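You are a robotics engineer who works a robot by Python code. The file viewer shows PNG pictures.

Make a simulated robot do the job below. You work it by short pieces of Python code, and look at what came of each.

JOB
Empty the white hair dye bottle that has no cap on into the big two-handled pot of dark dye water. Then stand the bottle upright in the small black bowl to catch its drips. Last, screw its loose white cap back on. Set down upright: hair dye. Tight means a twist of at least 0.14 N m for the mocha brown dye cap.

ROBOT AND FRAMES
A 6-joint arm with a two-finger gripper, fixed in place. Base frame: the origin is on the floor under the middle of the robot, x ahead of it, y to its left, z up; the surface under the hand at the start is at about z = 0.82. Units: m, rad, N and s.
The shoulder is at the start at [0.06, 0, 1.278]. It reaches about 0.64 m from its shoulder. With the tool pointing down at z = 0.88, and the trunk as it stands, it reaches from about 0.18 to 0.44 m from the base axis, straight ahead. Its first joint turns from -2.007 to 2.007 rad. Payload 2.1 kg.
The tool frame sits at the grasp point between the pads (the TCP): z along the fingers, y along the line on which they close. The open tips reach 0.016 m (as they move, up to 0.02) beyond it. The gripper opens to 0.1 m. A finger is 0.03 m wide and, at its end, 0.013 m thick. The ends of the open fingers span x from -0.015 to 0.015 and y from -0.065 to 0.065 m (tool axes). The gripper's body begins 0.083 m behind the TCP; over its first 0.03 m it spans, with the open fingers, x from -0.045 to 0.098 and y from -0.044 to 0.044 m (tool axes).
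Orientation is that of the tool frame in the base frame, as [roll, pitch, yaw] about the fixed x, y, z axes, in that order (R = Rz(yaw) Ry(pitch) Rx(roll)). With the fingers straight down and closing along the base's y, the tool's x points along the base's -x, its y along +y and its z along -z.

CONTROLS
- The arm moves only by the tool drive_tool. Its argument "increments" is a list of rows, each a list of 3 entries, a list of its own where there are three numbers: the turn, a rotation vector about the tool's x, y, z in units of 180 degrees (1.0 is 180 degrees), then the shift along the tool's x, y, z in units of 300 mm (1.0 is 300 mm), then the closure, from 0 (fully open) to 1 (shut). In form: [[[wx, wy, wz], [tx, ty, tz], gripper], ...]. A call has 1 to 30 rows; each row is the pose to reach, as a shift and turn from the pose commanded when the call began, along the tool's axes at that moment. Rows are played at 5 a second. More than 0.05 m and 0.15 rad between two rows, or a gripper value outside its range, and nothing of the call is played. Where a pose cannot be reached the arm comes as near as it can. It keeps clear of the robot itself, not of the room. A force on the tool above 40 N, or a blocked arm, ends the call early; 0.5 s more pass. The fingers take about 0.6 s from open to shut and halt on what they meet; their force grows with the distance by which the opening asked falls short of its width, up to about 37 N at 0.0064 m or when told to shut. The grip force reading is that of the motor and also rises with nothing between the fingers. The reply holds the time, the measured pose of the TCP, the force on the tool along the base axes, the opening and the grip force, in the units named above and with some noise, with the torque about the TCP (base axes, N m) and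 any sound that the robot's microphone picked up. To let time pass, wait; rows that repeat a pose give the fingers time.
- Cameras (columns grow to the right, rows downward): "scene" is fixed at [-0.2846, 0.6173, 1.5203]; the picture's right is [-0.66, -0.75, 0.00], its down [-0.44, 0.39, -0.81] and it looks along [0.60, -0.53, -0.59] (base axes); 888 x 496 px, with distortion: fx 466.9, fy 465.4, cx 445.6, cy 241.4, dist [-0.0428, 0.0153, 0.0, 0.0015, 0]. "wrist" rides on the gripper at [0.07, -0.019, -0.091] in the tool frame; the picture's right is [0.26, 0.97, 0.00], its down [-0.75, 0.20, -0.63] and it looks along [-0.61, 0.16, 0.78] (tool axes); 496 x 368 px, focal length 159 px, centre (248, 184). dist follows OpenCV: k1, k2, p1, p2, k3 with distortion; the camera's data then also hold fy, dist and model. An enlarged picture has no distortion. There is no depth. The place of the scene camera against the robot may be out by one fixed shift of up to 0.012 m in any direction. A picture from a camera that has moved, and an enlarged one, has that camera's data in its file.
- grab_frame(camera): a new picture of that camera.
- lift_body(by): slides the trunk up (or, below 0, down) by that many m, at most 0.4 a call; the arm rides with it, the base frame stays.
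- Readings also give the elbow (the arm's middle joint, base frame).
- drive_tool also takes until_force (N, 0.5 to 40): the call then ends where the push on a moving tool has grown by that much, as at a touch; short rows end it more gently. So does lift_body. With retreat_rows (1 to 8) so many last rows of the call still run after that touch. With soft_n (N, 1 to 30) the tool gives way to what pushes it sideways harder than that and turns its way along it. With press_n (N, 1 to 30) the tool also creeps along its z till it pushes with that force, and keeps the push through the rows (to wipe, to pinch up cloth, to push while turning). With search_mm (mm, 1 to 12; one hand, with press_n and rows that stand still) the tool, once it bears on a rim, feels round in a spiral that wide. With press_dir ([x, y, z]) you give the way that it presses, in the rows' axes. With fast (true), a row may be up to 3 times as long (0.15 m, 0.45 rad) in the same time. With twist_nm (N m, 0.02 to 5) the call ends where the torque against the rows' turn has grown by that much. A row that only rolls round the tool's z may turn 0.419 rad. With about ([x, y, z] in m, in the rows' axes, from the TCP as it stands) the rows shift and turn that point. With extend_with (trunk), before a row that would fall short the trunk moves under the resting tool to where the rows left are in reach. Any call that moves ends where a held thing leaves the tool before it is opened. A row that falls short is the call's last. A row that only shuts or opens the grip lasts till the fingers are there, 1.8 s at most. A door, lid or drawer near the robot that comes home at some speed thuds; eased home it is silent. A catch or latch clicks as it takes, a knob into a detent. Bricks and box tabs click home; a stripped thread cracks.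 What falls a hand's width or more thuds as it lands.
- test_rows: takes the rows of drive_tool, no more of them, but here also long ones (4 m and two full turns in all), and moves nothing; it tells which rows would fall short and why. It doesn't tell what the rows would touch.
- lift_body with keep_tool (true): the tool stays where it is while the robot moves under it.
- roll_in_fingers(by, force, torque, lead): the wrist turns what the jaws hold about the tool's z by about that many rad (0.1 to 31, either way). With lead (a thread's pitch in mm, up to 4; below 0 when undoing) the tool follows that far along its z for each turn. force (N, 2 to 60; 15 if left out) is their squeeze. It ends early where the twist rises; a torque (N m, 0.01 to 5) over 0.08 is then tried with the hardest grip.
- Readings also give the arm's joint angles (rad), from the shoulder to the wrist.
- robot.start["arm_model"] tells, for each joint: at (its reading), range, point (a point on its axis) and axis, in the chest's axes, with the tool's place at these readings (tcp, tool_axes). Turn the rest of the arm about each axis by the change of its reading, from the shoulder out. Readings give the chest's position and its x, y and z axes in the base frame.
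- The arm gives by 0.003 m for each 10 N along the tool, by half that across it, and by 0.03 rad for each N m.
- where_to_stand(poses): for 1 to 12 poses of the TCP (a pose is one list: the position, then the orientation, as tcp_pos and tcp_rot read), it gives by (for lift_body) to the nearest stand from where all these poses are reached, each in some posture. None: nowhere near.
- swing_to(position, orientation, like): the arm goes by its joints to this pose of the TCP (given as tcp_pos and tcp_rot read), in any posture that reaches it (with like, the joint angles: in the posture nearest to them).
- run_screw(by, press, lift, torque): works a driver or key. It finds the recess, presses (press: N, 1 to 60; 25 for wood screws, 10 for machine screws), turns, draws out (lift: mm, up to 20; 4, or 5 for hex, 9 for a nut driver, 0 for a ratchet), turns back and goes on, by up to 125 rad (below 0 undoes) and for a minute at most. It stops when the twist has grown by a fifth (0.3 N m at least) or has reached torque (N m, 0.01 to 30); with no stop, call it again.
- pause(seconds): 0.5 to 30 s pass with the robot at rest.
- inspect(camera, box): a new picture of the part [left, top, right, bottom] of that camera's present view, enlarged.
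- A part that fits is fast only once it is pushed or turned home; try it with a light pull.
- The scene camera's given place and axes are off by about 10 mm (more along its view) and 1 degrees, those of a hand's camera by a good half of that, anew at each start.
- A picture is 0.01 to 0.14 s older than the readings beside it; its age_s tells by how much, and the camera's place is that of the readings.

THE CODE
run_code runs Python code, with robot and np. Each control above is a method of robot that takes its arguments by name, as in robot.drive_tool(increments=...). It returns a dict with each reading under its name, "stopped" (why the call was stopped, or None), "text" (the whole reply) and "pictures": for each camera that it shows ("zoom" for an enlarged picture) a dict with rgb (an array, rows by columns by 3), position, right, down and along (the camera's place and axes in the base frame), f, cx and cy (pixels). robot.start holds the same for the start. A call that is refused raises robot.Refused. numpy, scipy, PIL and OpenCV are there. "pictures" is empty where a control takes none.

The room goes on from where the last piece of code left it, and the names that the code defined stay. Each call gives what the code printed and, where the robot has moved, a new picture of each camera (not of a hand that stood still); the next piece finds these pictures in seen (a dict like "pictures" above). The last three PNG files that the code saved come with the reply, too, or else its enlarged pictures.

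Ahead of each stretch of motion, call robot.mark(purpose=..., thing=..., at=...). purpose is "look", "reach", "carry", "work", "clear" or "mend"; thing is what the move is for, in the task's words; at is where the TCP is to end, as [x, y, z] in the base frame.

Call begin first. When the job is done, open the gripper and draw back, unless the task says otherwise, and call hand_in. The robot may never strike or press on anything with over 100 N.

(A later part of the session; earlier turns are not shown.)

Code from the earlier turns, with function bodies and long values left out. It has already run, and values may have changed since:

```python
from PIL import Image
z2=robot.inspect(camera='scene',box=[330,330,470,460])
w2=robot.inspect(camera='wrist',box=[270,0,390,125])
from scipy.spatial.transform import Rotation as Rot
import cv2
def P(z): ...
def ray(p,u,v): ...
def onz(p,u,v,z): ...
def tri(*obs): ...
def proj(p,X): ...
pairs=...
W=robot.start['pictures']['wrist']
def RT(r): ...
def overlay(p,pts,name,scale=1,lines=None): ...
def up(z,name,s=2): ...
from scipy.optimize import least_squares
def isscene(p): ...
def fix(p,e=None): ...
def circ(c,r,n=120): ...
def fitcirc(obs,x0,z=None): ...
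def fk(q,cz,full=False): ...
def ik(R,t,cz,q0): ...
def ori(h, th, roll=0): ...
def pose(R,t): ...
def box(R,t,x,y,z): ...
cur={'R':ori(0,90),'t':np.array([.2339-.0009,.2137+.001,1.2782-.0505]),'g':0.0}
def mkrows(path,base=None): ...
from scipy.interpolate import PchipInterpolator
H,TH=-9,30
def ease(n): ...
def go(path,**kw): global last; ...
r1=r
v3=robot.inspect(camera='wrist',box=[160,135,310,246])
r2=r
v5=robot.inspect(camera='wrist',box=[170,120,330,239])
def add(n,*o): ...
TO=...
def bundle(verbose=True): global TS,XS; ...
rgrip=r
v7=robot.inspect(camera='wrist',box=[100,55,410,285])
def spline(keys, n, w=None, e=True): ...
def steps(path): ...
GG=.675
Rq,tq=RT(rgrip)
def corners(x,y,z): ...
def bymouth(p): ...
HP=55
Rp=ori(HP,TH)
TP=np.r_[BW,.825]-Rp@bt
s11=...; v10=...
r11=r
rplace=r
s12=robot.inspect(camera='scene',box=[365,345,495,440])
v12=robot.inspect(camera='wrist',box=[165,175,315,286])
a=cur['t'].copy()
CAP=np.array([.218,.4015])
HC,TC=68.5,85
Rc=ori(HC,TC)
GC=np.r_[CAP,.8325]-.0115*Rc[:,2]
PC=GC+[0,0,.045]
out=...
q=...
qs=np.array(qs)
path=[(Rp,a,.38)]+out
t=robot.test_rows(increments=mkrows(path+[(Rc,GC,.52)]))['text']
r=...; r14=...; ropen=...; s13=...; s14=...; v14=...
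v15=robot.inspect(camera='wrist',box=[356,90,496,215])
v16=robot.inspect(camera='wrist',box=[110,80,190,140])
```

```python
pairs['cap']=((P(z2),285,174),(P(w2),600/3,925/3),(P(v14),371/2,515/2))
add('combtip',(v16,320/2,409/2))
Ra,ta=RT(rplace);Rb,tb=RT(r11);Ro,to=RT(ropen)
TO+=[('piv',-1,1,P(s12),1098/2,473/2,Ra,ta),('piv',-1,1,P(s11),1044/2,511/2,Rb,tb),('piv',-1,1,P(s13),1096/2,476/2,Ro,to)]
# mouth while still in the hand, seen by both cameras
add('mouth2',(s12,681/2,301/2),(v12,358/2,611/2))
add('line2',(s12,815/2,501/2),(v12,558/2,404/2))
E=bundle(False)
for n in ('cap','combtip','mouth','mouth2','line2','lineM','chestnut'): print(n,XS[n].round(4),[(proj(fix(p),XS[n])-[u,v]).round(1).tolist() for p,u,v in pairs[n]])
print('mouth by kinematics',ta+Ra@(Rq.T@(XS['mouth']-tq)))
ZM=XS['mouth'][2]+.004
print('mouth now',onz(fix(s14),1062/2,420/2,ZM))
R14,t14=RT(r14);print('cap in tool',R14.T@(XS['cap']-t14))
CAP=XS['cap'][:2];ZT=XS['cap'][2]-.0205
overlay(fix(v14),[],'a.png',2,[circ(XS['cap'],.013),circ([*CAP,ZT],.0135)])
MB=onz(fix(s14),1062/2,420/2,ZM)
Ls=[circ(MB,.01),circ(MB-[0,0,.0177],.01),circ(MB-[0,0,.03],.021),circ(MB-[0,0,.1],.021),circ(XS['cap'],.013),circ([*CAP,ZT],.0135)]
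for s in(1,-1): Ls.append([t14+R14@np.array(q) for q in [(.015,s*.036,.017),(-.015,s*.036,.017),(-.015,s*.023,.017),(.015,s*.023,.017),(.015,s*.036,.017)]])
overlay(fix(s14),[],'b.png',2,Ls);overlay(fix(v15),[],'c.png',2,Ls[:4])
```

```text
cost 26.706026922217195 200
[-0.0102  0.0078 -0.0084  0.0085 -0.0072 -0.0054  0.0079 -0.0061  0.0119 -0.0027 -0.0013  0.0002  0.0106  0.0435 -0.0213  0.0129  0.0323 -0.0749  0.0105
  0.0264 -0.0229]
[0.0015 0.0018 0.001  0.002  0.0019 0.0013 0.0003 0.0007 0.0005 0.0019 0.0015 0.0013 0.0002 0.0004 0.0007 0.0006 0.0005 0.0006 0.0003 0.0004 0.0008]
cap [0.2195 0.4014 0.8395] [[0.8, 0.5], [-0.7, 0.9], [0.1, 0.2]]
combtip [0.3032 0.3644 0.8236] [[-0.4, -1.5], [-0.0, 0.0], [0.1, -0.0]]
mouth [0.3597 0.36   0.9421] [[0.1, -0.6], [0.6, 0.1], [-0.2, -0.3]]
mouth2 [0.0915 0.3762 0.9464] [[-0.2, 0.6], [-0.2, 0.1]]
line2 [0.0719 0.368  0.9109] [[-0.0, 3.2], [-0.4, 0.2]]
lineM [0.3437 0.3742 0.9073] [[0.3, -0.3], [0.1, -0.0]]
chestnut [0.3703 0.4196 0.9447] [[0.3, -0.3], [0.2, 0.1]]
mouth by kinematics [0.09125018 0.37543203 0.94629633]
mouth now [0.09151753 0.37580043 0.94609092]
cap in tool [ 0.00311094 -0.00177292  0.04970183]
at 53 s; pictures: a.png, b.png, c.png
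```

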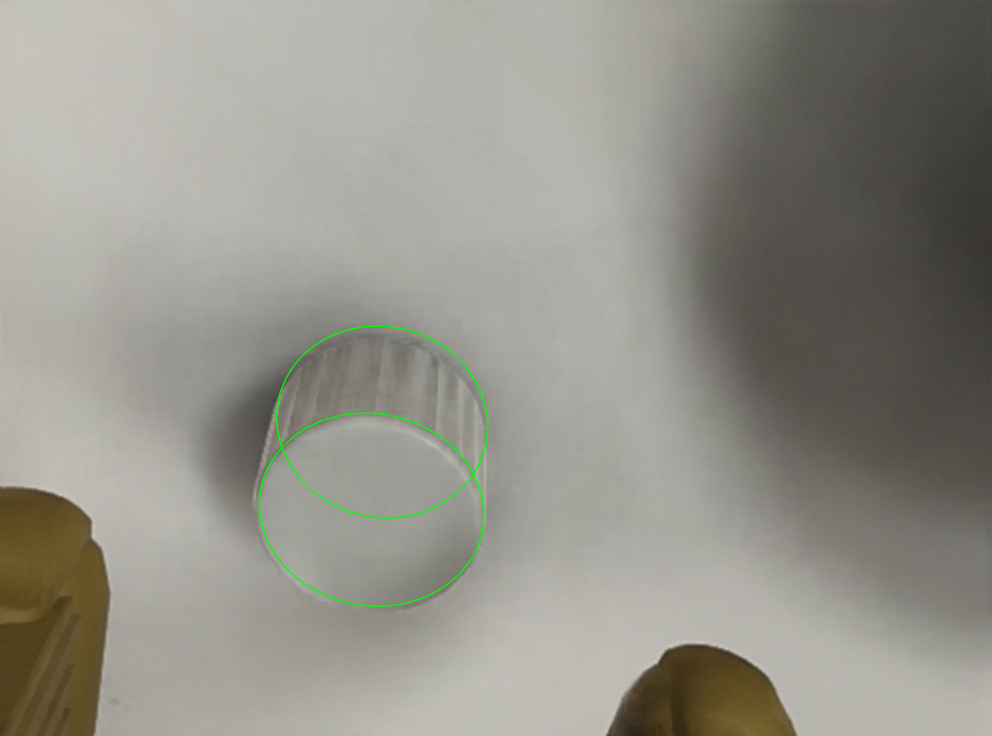

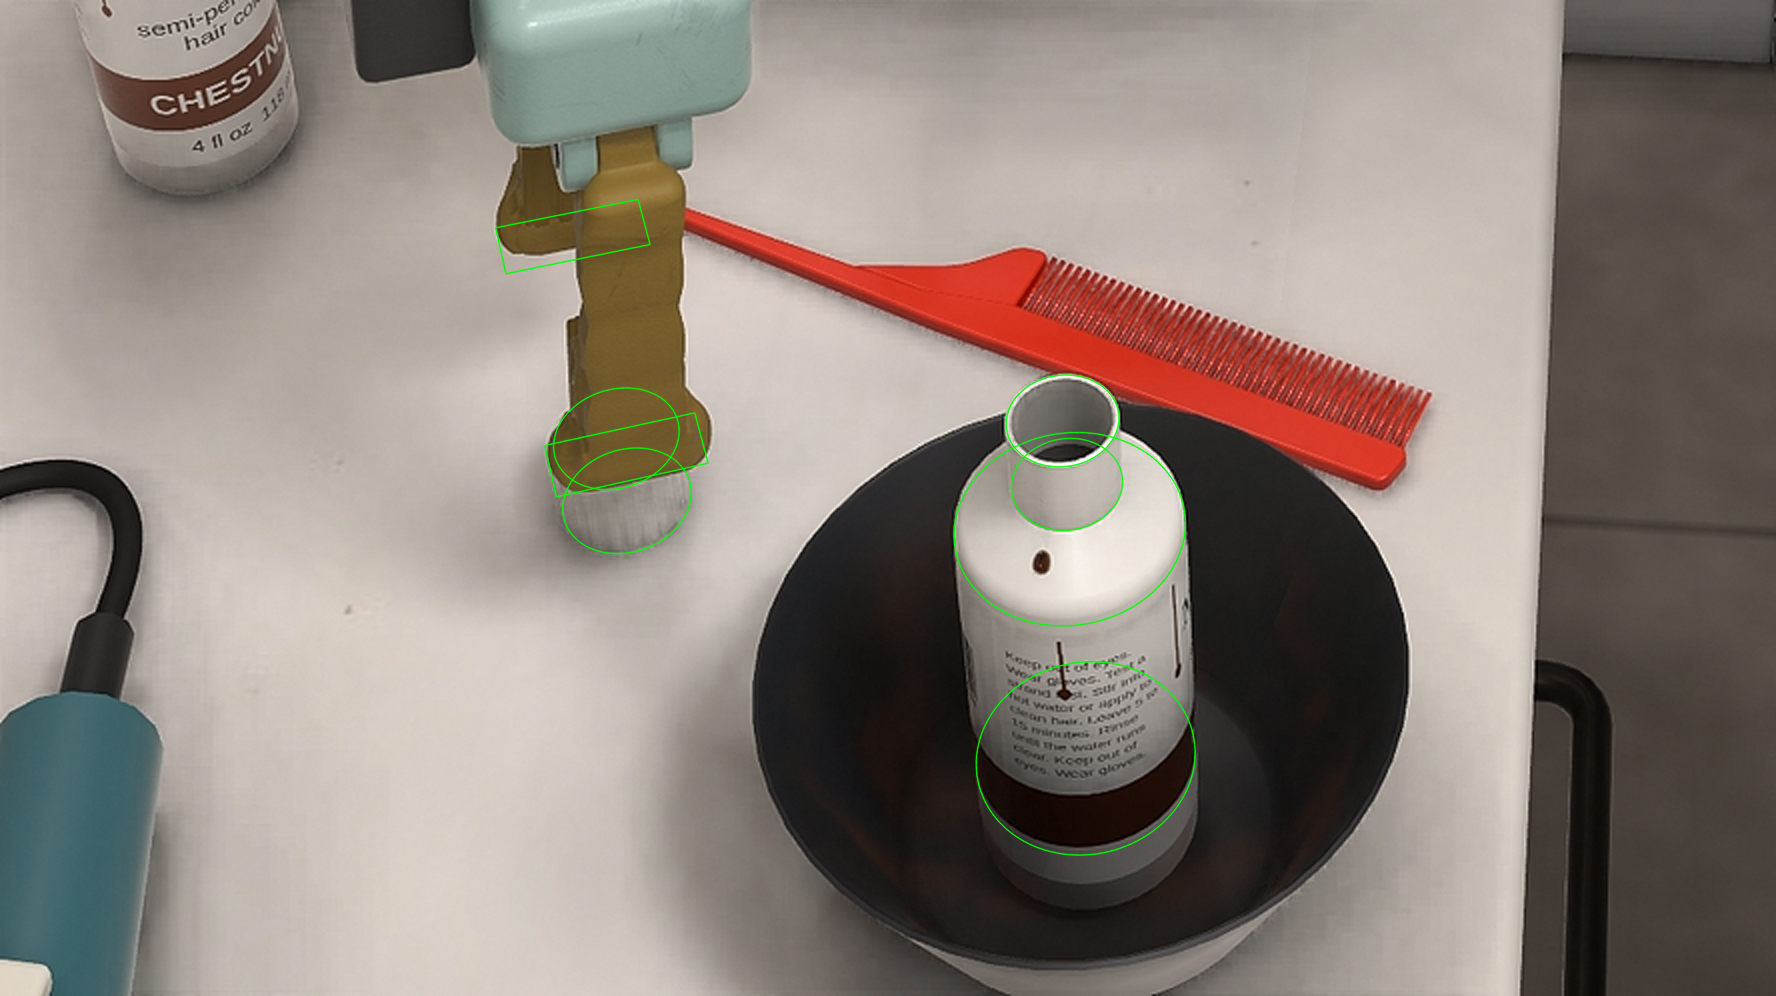

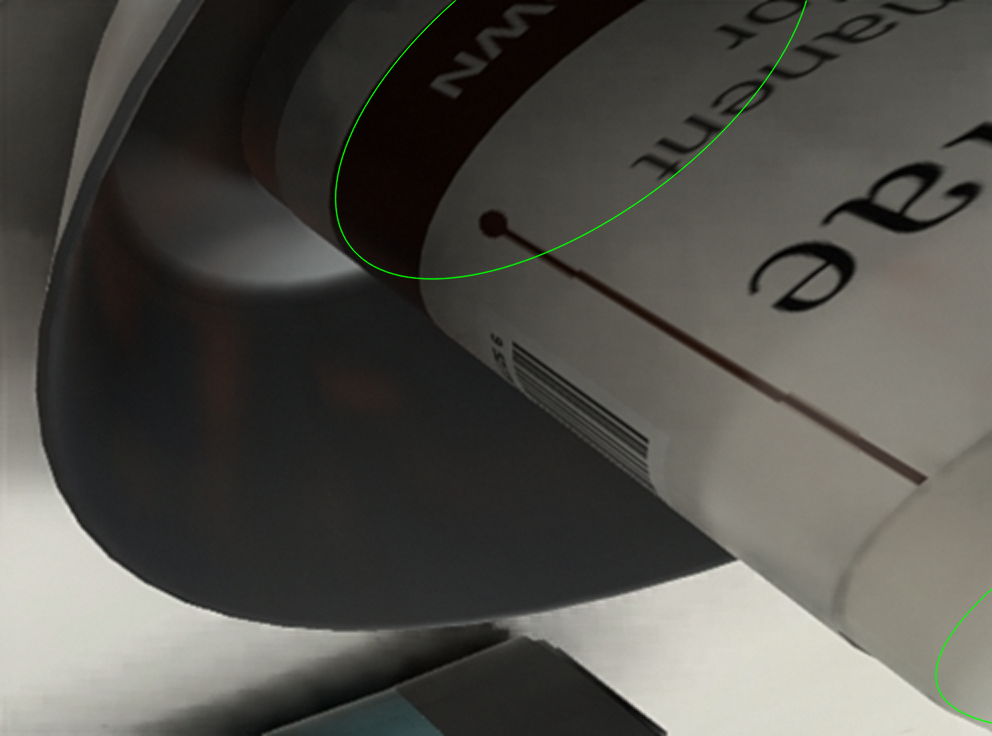

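```python
CAP=np.array([.2196,.4017])
GC=np.r_[CAP,.8315]-.0115*Rc[:,2]
a=cur['t'].copy()
robot.mark(purpose='reach',thing='loose white cap',at=GC.tolist())
r=go([(Rc,a*(1-s)+s*GC,.52+.08*s) for s in ease(8)])
v17=robot.inspect(camera='wrist',box=[185,135,305,224]);s17=robot.inspect(camera='scene',box=[320,345,400,400])
Ls=[circ([*CAP,.840],.013),circ([*CAP,.82],.0135)]
overlay(fix(v17),[],'a.png',2,Ls)
R,t=RT(r);off=R.T@(np.r_[CAP,.8315]-t);print('cap in tool',off)
if abs(off[1])<.003 and abs(r['wrist_force'][2])<3:
    r=go([(Rc,GC,.72),(Rc,GC,.88)]);rcap=r
    v18=robot.inspect(camera='wrist',box=[185,135,305,224]);s18=robot.inspect(camera='scene',box=[320,345,400,400])
    overlay(fix(v18),[],'b.png',2,Ls);overlay(fix(s18),[],'c.png',1,Ls)
```

```text
time: 54.6
tcp_pos: [0.2189, 0.4021, 0.8435]
tcp_rot: [-3.139, 0.083, -1.945]
wrist_force: [-0.8, -0.1, 0.5]
torque: [0.0, 0.01, 0.0]
width: 0.0413
finger_force: 0.0
joint angles: [-1.196, 1.166, 0.0, 0.723, -0.002, 1.169, 0.0]
elbow: [0.1369, 0.1973, 1.097]
joints allow a turn about the tool's z of: [2.967, -2.967]
trunk travel left (down, up): [-0.673, 0.317]
chest position: [0.0, 0.0006, 1.0395]
chest axes: [[1.0, 0.0, 0.0], [0.0, 1.0, -0.0003], [0.0, 0.0003, 1.0]]
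err mm [-0.3  1.3  0.5] deg [-0.28 -0.05  0.05]
cap in tool [ 0.0011109  -0.00076679  0.01195106]
time: 55.9
tcp_pos: [0.2178, 0.4022, 0.8438]
tcp_rot: [-3.141, 0.084, -1.945]
wrist_force: [0.0, 0.0, 0.0]
mean force: [0.32, -0.17, 0.04]
torque: [-0.01, 0.03, 0.01]
width: 0.0265
finger_force: 37.0
joint angles: [-1.197, 1.166, 0.0, 0.721, -0.002, 1.171, 0.003]
elbow: [0.1378, 0.1988, 1.0975]
joints allow a turn about the tool's z of: [2.967, -2.967]
trunk travel left (down, up): [-0.673, 0.317]
chest position: [0.0, 0.0005, 1.0395]
chest axes: [[1.0, 0.0, 0.0], [0.0, 1.0, -0.0003], [0.0, 0.0003, 1.0]]
err mm [-1.4  1.4  0.8] deg [-0.19  0.04  0.06]
at 56 s; pictures: scene, wrist, a.png, b.png, c.png
```

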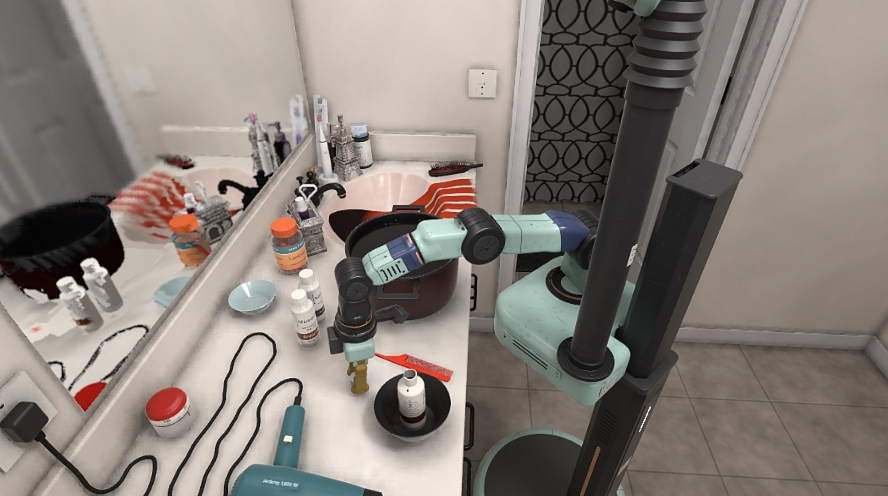

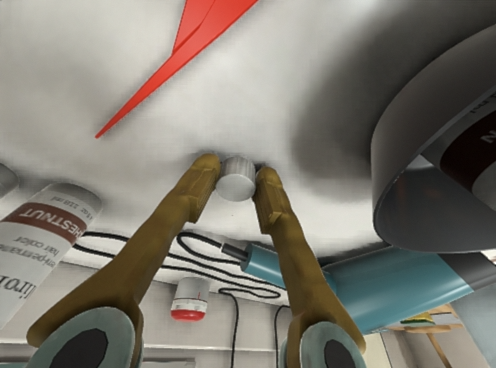

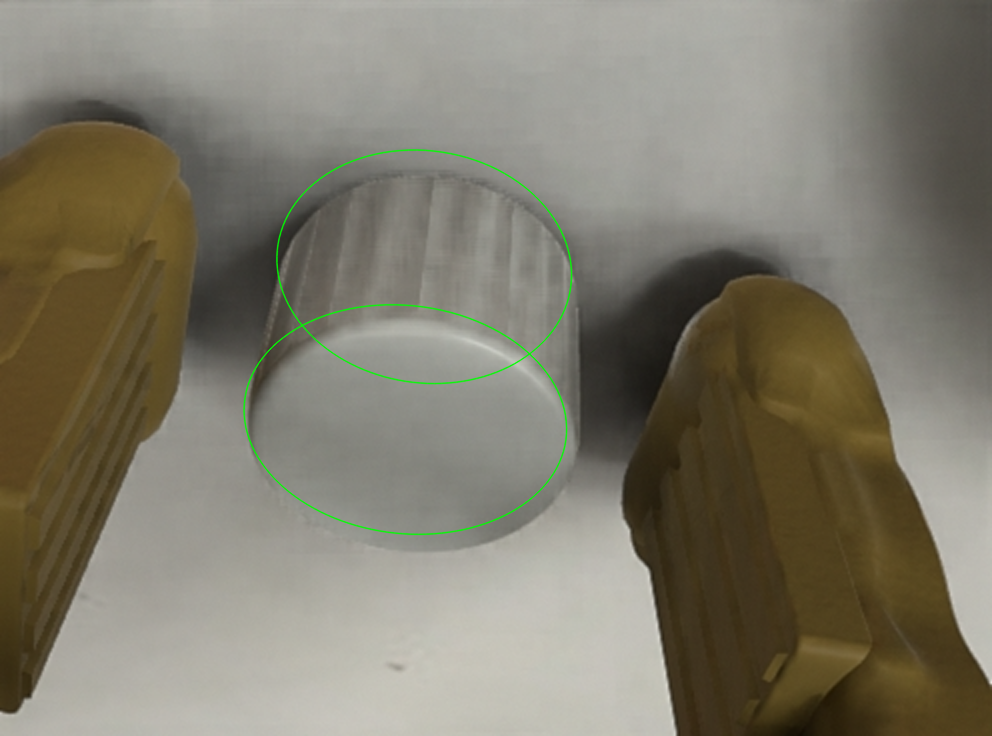

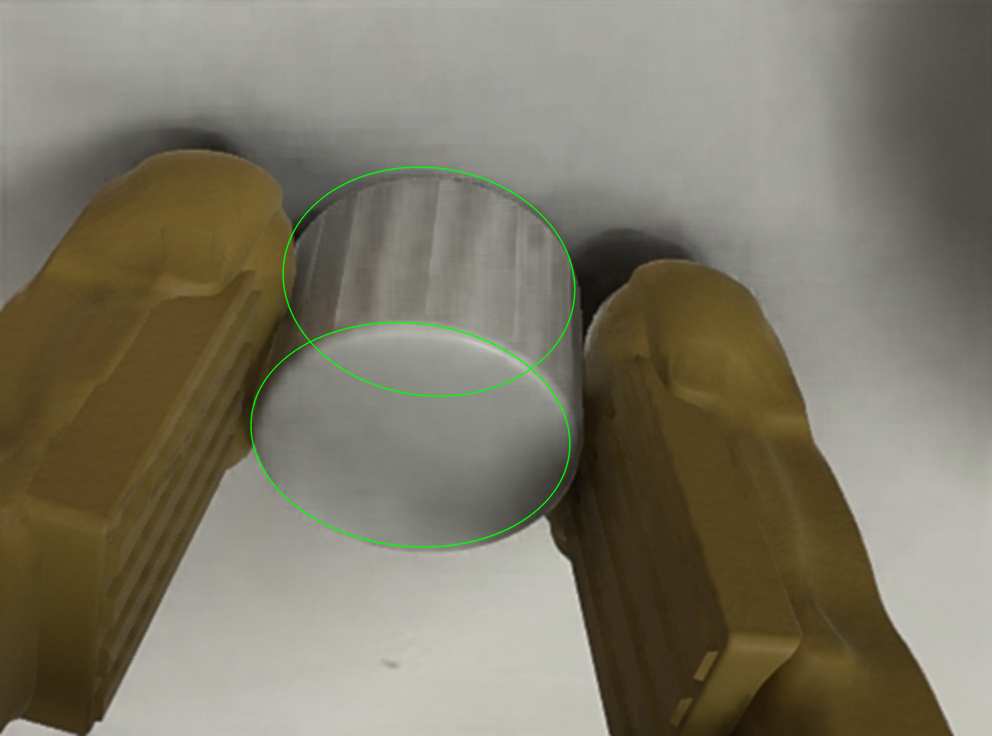

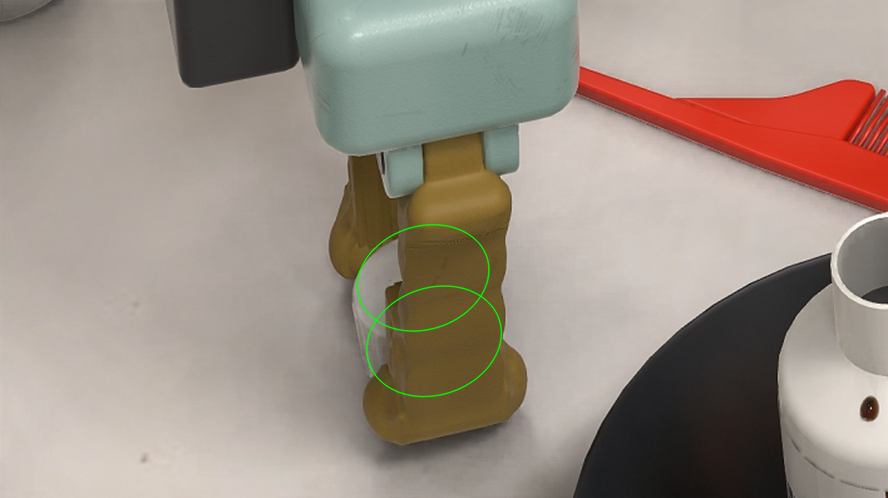

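```python
ct=Rc.T@(np.array([.2194,.4023,.8205])-np.array([.2183,.4021,.8437]));ct[1]=0;cu=Rc.T@np.array([0,0,1.]);print(ct,cu)
MB=np.array([.0915,.3758,.946]);H0=245;GK=.88
Rs=ori(H0,TC);TS0=MB+[0,0,.008]-Rs@ct
robot.mark(purpose='carry',thing='loose white cap',at=(TS0-[0,0,.02]).tolist())
r=robot.lift_body(by=.125);print(r['tcp_pos'],r['chest position'],r['width'],r['stopped'])
cur['t']=cur['t']+[0,0,r['chest position'][2]-1.0395];a=cur['t'].copy()
K=[[HC,TC,0,*a,GK],[110,TC,0,.19,.396,.987,GK],[200,TC,0,.112,.380,.992,GK],[H0,TC,0,*TS0,GK]]
Kk=np.array(K);u=(Kk[:,0]-HC)/(H0-HC);n=26
sp=np.minimum(1,np.minimum(np.arange(1,n+1),np.arange(n,0,-1))/4);ss=np.cumsum(sp)/sp.sum()
path=[(ori(*v[:3]),v[3:6],GK) for v in PchipInterpolator(u,Kk)(ss)]
def twist(hs,B): return [(ori(h,TC),B-ori(h,TC)@ct,GK) for h in hs]
t=robot.test_rows(increments=mkrows(path[1::2]+twist(np.arange(H0,H0-331,-30),MB-[0,0,.016])))['text'];print(steps(path),t)
r=go(path);r19=r
v19=robot.inspect(camera='wrist',box=[175,100,315,204]);s19=robot.inspect(camera='scene',box=[365,325,455,410])
R,t=RT(r)
Ls=[circ(t+R@ct,.0135),circ(t+R@(ct+.02*cu),.013),circ(MB,.01),circ(MB-[0,0,.0177],.01),circ(MB-[0,0,.03],.021)]
overlay(fix(v19),[],'a.png',2,Ls);overlay(fix(s19),[],'b.png',2,Ls);up(v19,'c.png')
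```

```text
[0.00143502 0.         0.02316307] [-0.08715574  0.         -0.9961947 ]
[0.2183, 0.4018, 0.9671] [-0.001, 0.0007, 1.1634] 0.0265 None
(np.float64(0.008), 0.13393504912043536) every row is in reach
time: 63.4
tcp_pos: [0.0903, 0.379, 0.9785]
tcp_rot: [3.141, 0.085, 1.136]
wrist_force: [-0.3, 0.3, 0.1]
torque: [-0.03, -0.01, -0.04]
width: 0.0265
finger_force: 36.8
joint angles: [-1.473, 1.011, 0.0, 0.99, 0.031, 1.222, -2.813]
elbow: [0.079, 0.2011, 1.2527]
joints allow a turn about the tool's z of: [5.76, -0.175]
trunk travel left (down, up): [-0.798, 0.192]
chest position: [-0.0011, 0.0005, 1.1634]
chest axes: [[1.0, 0.0, 0.0], [0.0, 1.0, -0.0003], [0.0, 0.0003, 1.0]]
err mm [-1.4  2.7  1.3] deg [ 0.1  -0.09  0.09]
at 63 s; pictures: scene, wrist, a.png, b.png, c.png
```

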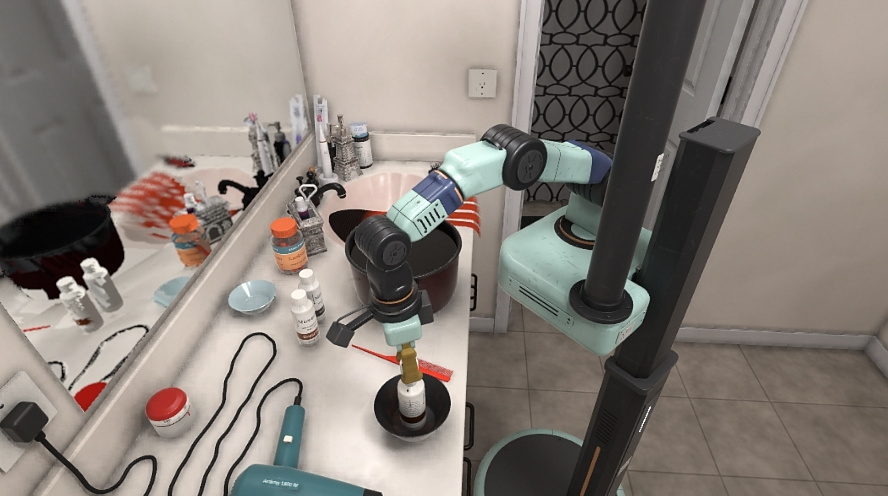

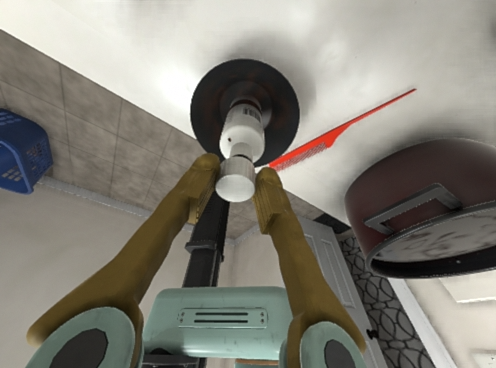

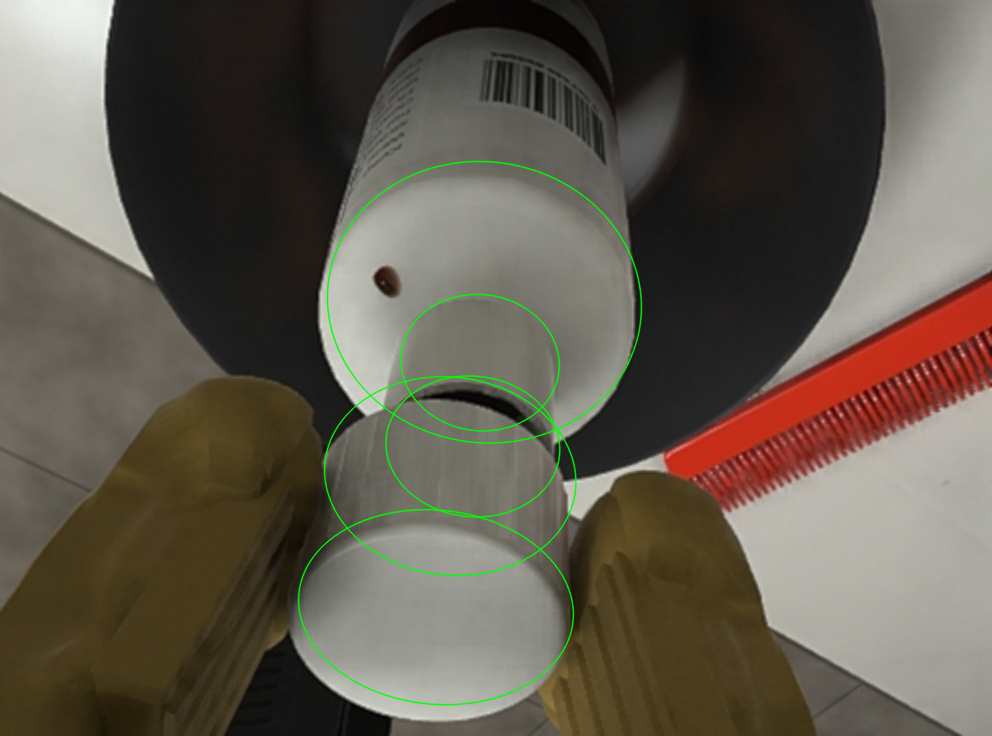

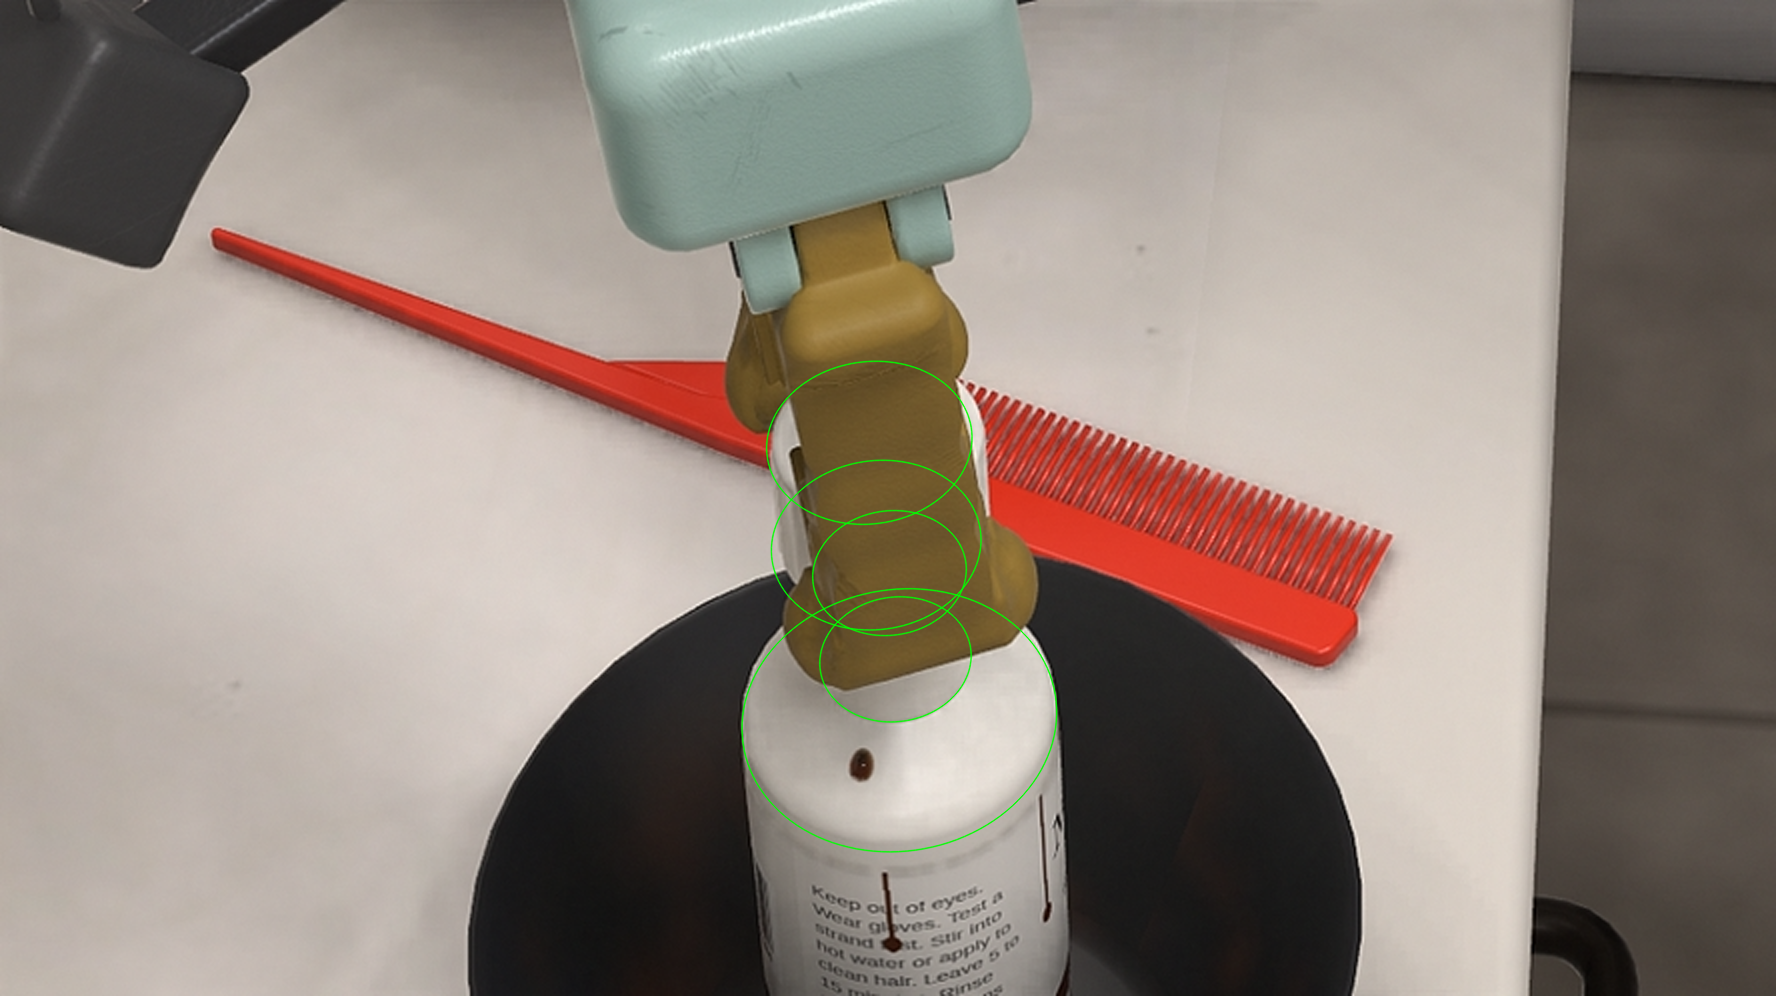

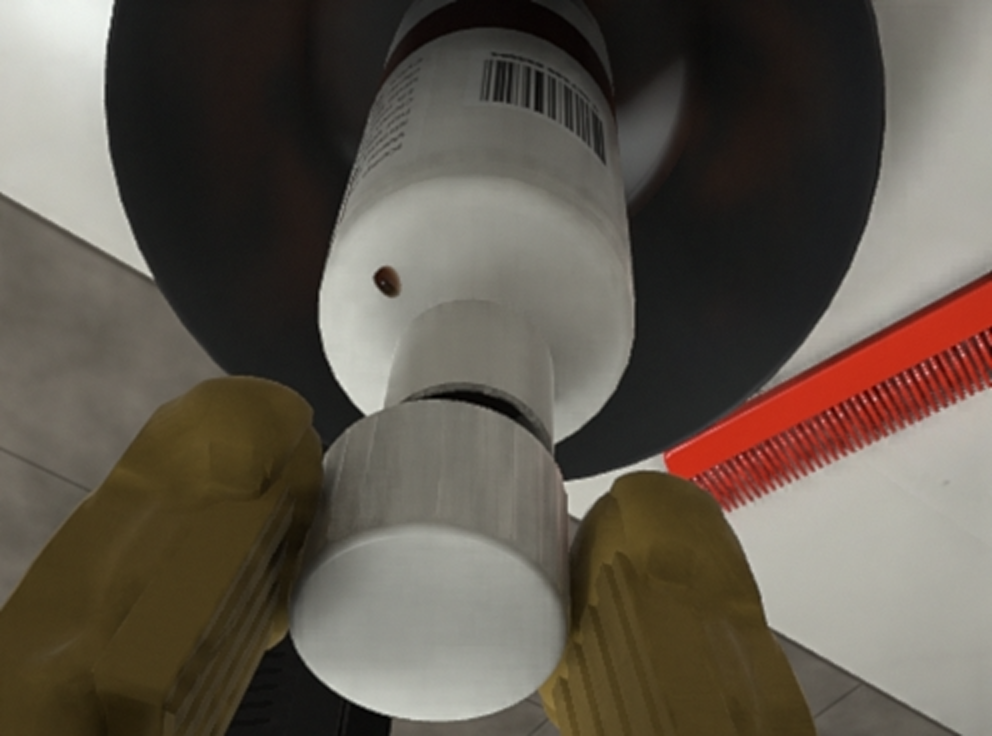

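```python
fv,fs=fix(v19),fix(s19)
def solve(uvw,us):
    return least_squares(lambda X:np.r_[proj(fv,X)*2-uvw,proj(fs,X)[0]*2-us],MB,x_scale=.001).x
top_model=t+R@(ct+.02*cu)
capX=solve(proj(fv,top_model)*2+[-7,14],proj(fs,top_model)[0]*2+8.5)
neckX=solve(proj(fv,MB)*2+[-5,6],proj(fs,MB)[0]*2+1)
print(capX,neckX,'offset mm',(capX-neckX)*1e3,'cap top in tool',R.T@(capX-t))
# has the cap shifted in the fingers since the grip?
v20=robot.inspect(camera='wrist',box=[185,135,305,224])
A=cv2.cvtColor(P(v18)['rgb'],cv2.COLOR_RGB2GRAY);B=cv2.cvtColor(P(v20)['rgb'],cv2.COLOR_RGB2GRAY)
Image.fromarray(cv2.resize(np.dstack([A,B,B]),None,fx=2,fy=2,interpolation=cv2.INTER_CUBIC)).save('a.png')
print(np.array([robot.grab_frame(camera='wrist')['pictures']['wrist']['position'] for i in range(3)]),P(v19)['position'],t+R@np.array([.07,-.019,-.091]))
```

```text
[0.08926157 0.37766858 0.9762609 ] [0.09101008 0.37594224 0.94722275] offset mm [-1.7485139   1.7263424  29.03814289] cap top in tool [-0.00144892 -0.00038239  0.00237045]
[[0.106  0.4562 1.0635]
 [0.106  0.4562 1.0635]
 [0.106  0.4562 1.0635]] [0.106  0.4562 1.0635] [0.10565213 0.4572897  1.06321739]
at 63 s; pictures: a.png
```

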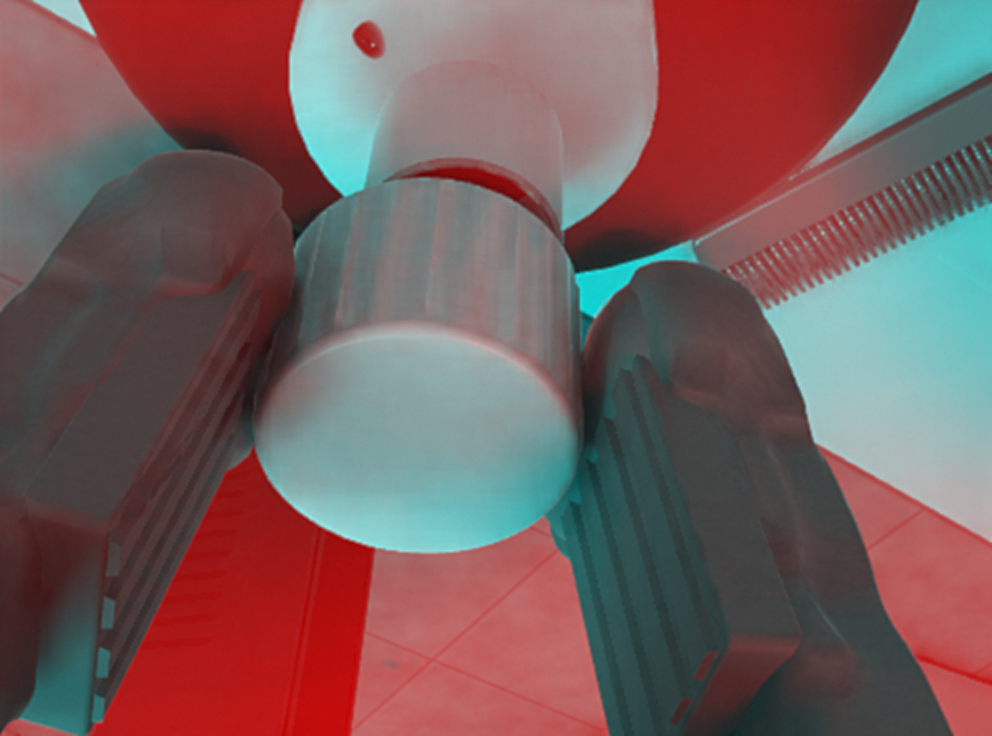

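```python
prs=[(robot.start,W),(r1,P(v3)),(r2,P(v5)),(rgrip,P(v7)),(r11,P(v10)),(rplace,P(v12)),(r14,P(v14)),(rcap,P(v18)),(r19,P(v19))]
def camR(p): return Rot.from_matrix(np.array([p['right'],p['down'],p['along']]).T).as_matrix()
offs=np.array([RT(a)[0].T@(p['position']-RT(a)[1]) for a,p in prs]);CO=offs.mean(0);print(CO,offs.std(0))
CR=Rot.from_matrix(np.array([RT(a)[0].T@camR(p) for a,p in prs])).mean().as_matrix()
def tcpcam(p):
    if 'pictures' in p:p=P(p)
    R=camR(p)@CR.T;return R,p['position']-R@CO
Rn,tn=tcpcam(v19);print(tn)
ct=np.array([.0007,0,.0228])
cur['t']=tn.copy();a=tn.copy();d=np.array([.0017,-.0017,0])
r=go([(Rs,a+.6*d-[0,0,.002],GK),(Rs,a+d-[0,0,.0045],GK),(Rs,a+d-[0,0,.007],GK)])
v21=robot.inspect(camera='wrist',box=[175,100,315,204]);s21=robot.inspect(camera='scene',box=[365,325,455,410])
print(tcpcam(v21)[1],(tcpcam(v21)[1]-tn)*1e3)
up(v21,'a.png');up(s21,'b.png')
```

```text
[ 0.07065109 -0.0184694  -0.09124842] [0.00077221 0.00066691 0.000917  ]
[0.08973662 0.37747915 0.97866191]
time: 64.3
tcp_pos: [0.0916, 0.3767, 0.9711]
tcp_rot: [-3.141, 0.085, 1.134]
wrist_force: [-0.3, -0.7, 0.2]
torque: [-0.01, 0.03, 0.02]
width: 0.0265
finger_force: 36.7
joint angles: [-1.468, 1.012, 0.0, 1.021, 0.031, 1.189, -2.819]
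elbow: [0.0772, 0.1991, 1.2519]
joints allow a turn about the tool's z of: [5.76, -0.175]
trunk travel left (down, up): [-0.798, 0.192]
chest position: [-0.0011, 0.0006, 1.1634]
chest axes: [[1.0, 0.0, 0.0], [0.0, 1.0, -0.0005], [0.0, 0.0005, 1.0]]
err mm [ 0.2  0.9 -0.6] deg [ 0.13 -0.02 -0.03]
[0.09081226 0.37553791 0.97115812] [ 1.0756426  -1.94124345 -7.50379164]
at 64 s; pictures: scene, wrist, a.png, b.png
```

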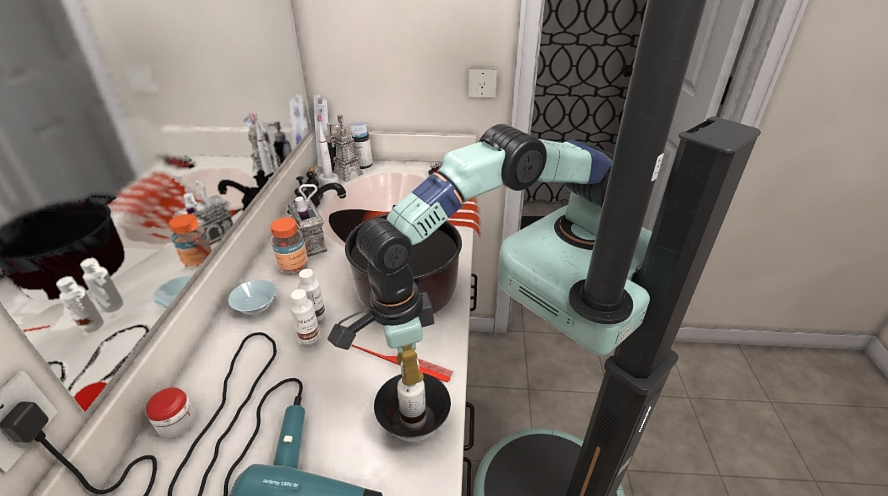

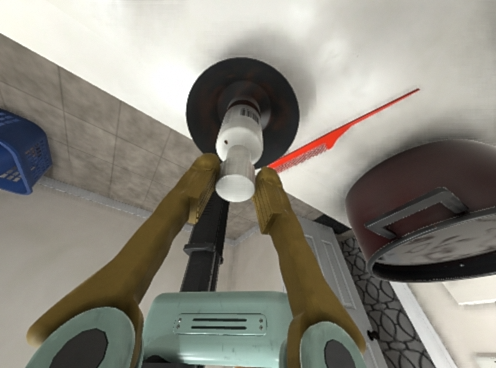

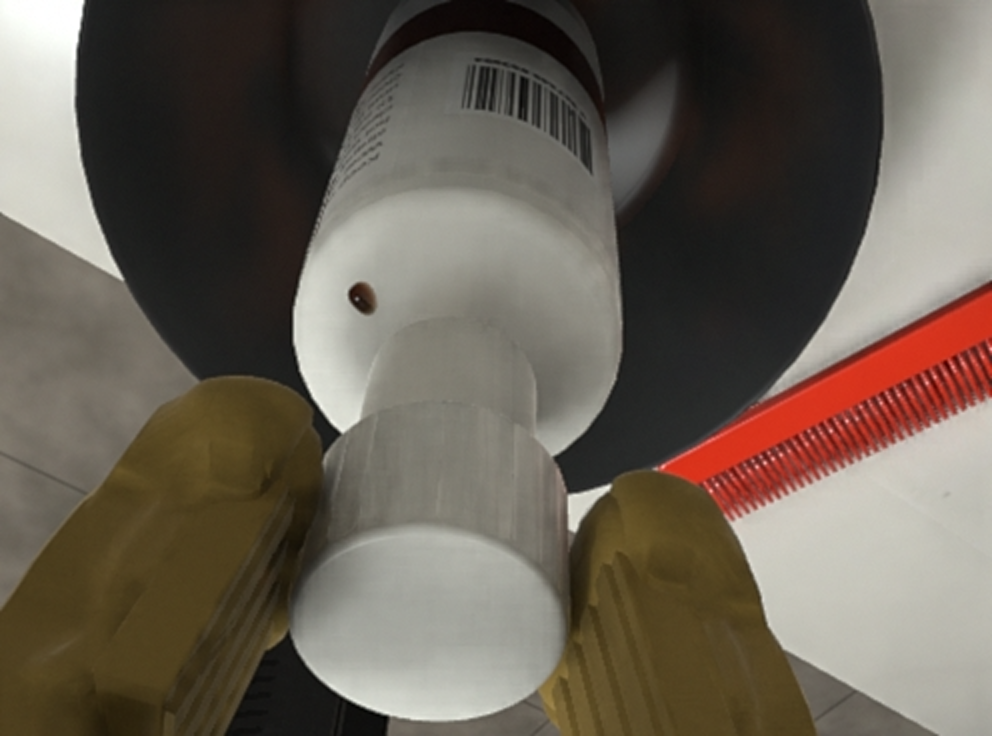

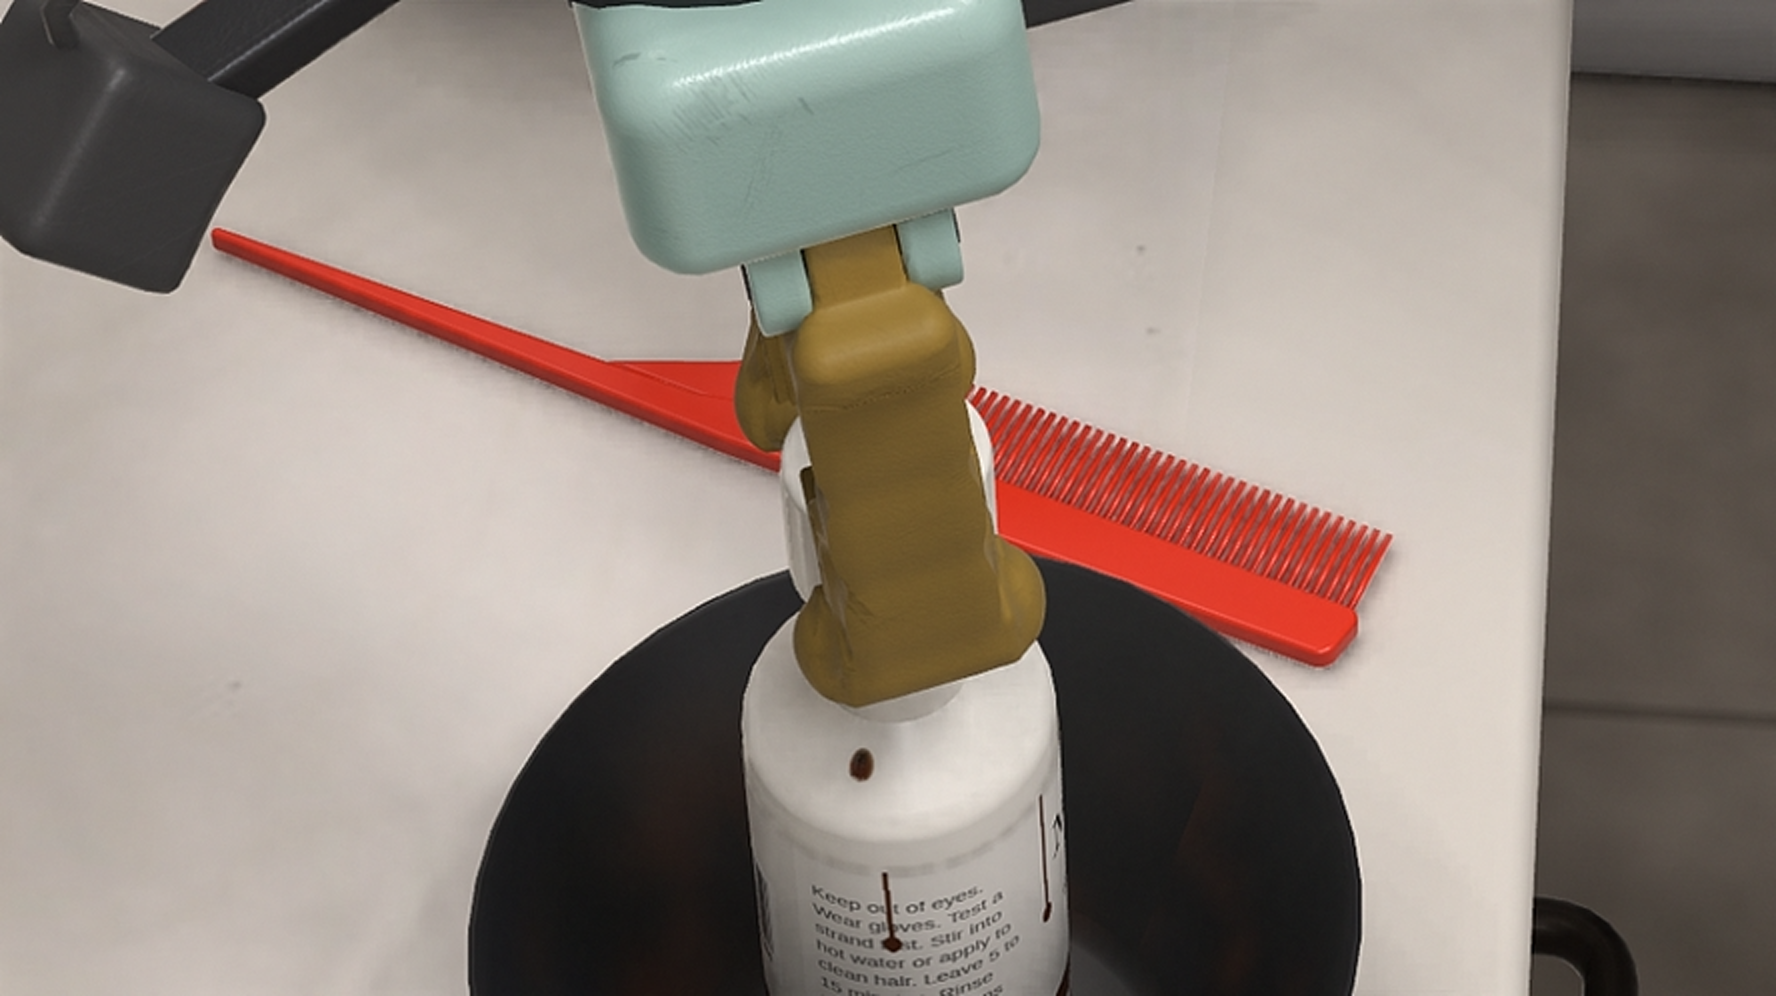

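```python
a=cur['t'].copy()
r=go([(Rs,a-[0,0,.0013*i],GK) for i in range(1,18)],until_force=4);rseat=r
v22=robot.inspect(camera='wrist',box=[175,100,315,204]);s22=robot.inspect(camera='scene',box=[365,325,455,410])
print(tcpcam(v22)[1])
up(v22,'a.png');up(s22,'b.png',1)
```

```text
time: 68.0
tcp_pos: [0.0924, 0.3756, 0.9546]
tcp_rot: [3.141, 0.085, 1.134]
wrist_force: [0.3, -0.6, 0.2]
torque: [-0.03, -0.03, 0.0]
width: 0.0265
finger_force: 37.0
joint angles: [-1.47, 1.052, 0.0, 1.025, 0.031, 1.147, -2.819]
elbow: [0.0816, 0.2028, 1.2498]
joints allow a turn about the tool's z of: [5.76, -0.175]
trunk travel left (down, up): [-0.799, 0.191]
chest position: [-0.0012, 0.0002, 1.1634]
chest axes: [[1.0, 0.0, 0.0001], [0.0, 1.0, -0.0001], [-0.0001, 0.0001, 1.0]]
stopped in row 16: the force on the tool changed by as much as was asked; the commanded pose now lies on the row's line, as far along as the tool got
err mm [ 1.  -0.2  5. ] deg [ 0.1  -0.09 -0.02]
[0.09042553 0.375809   0.9547556 ]
at 68 s; pictures: scene, wrist, a.png, b.png
```

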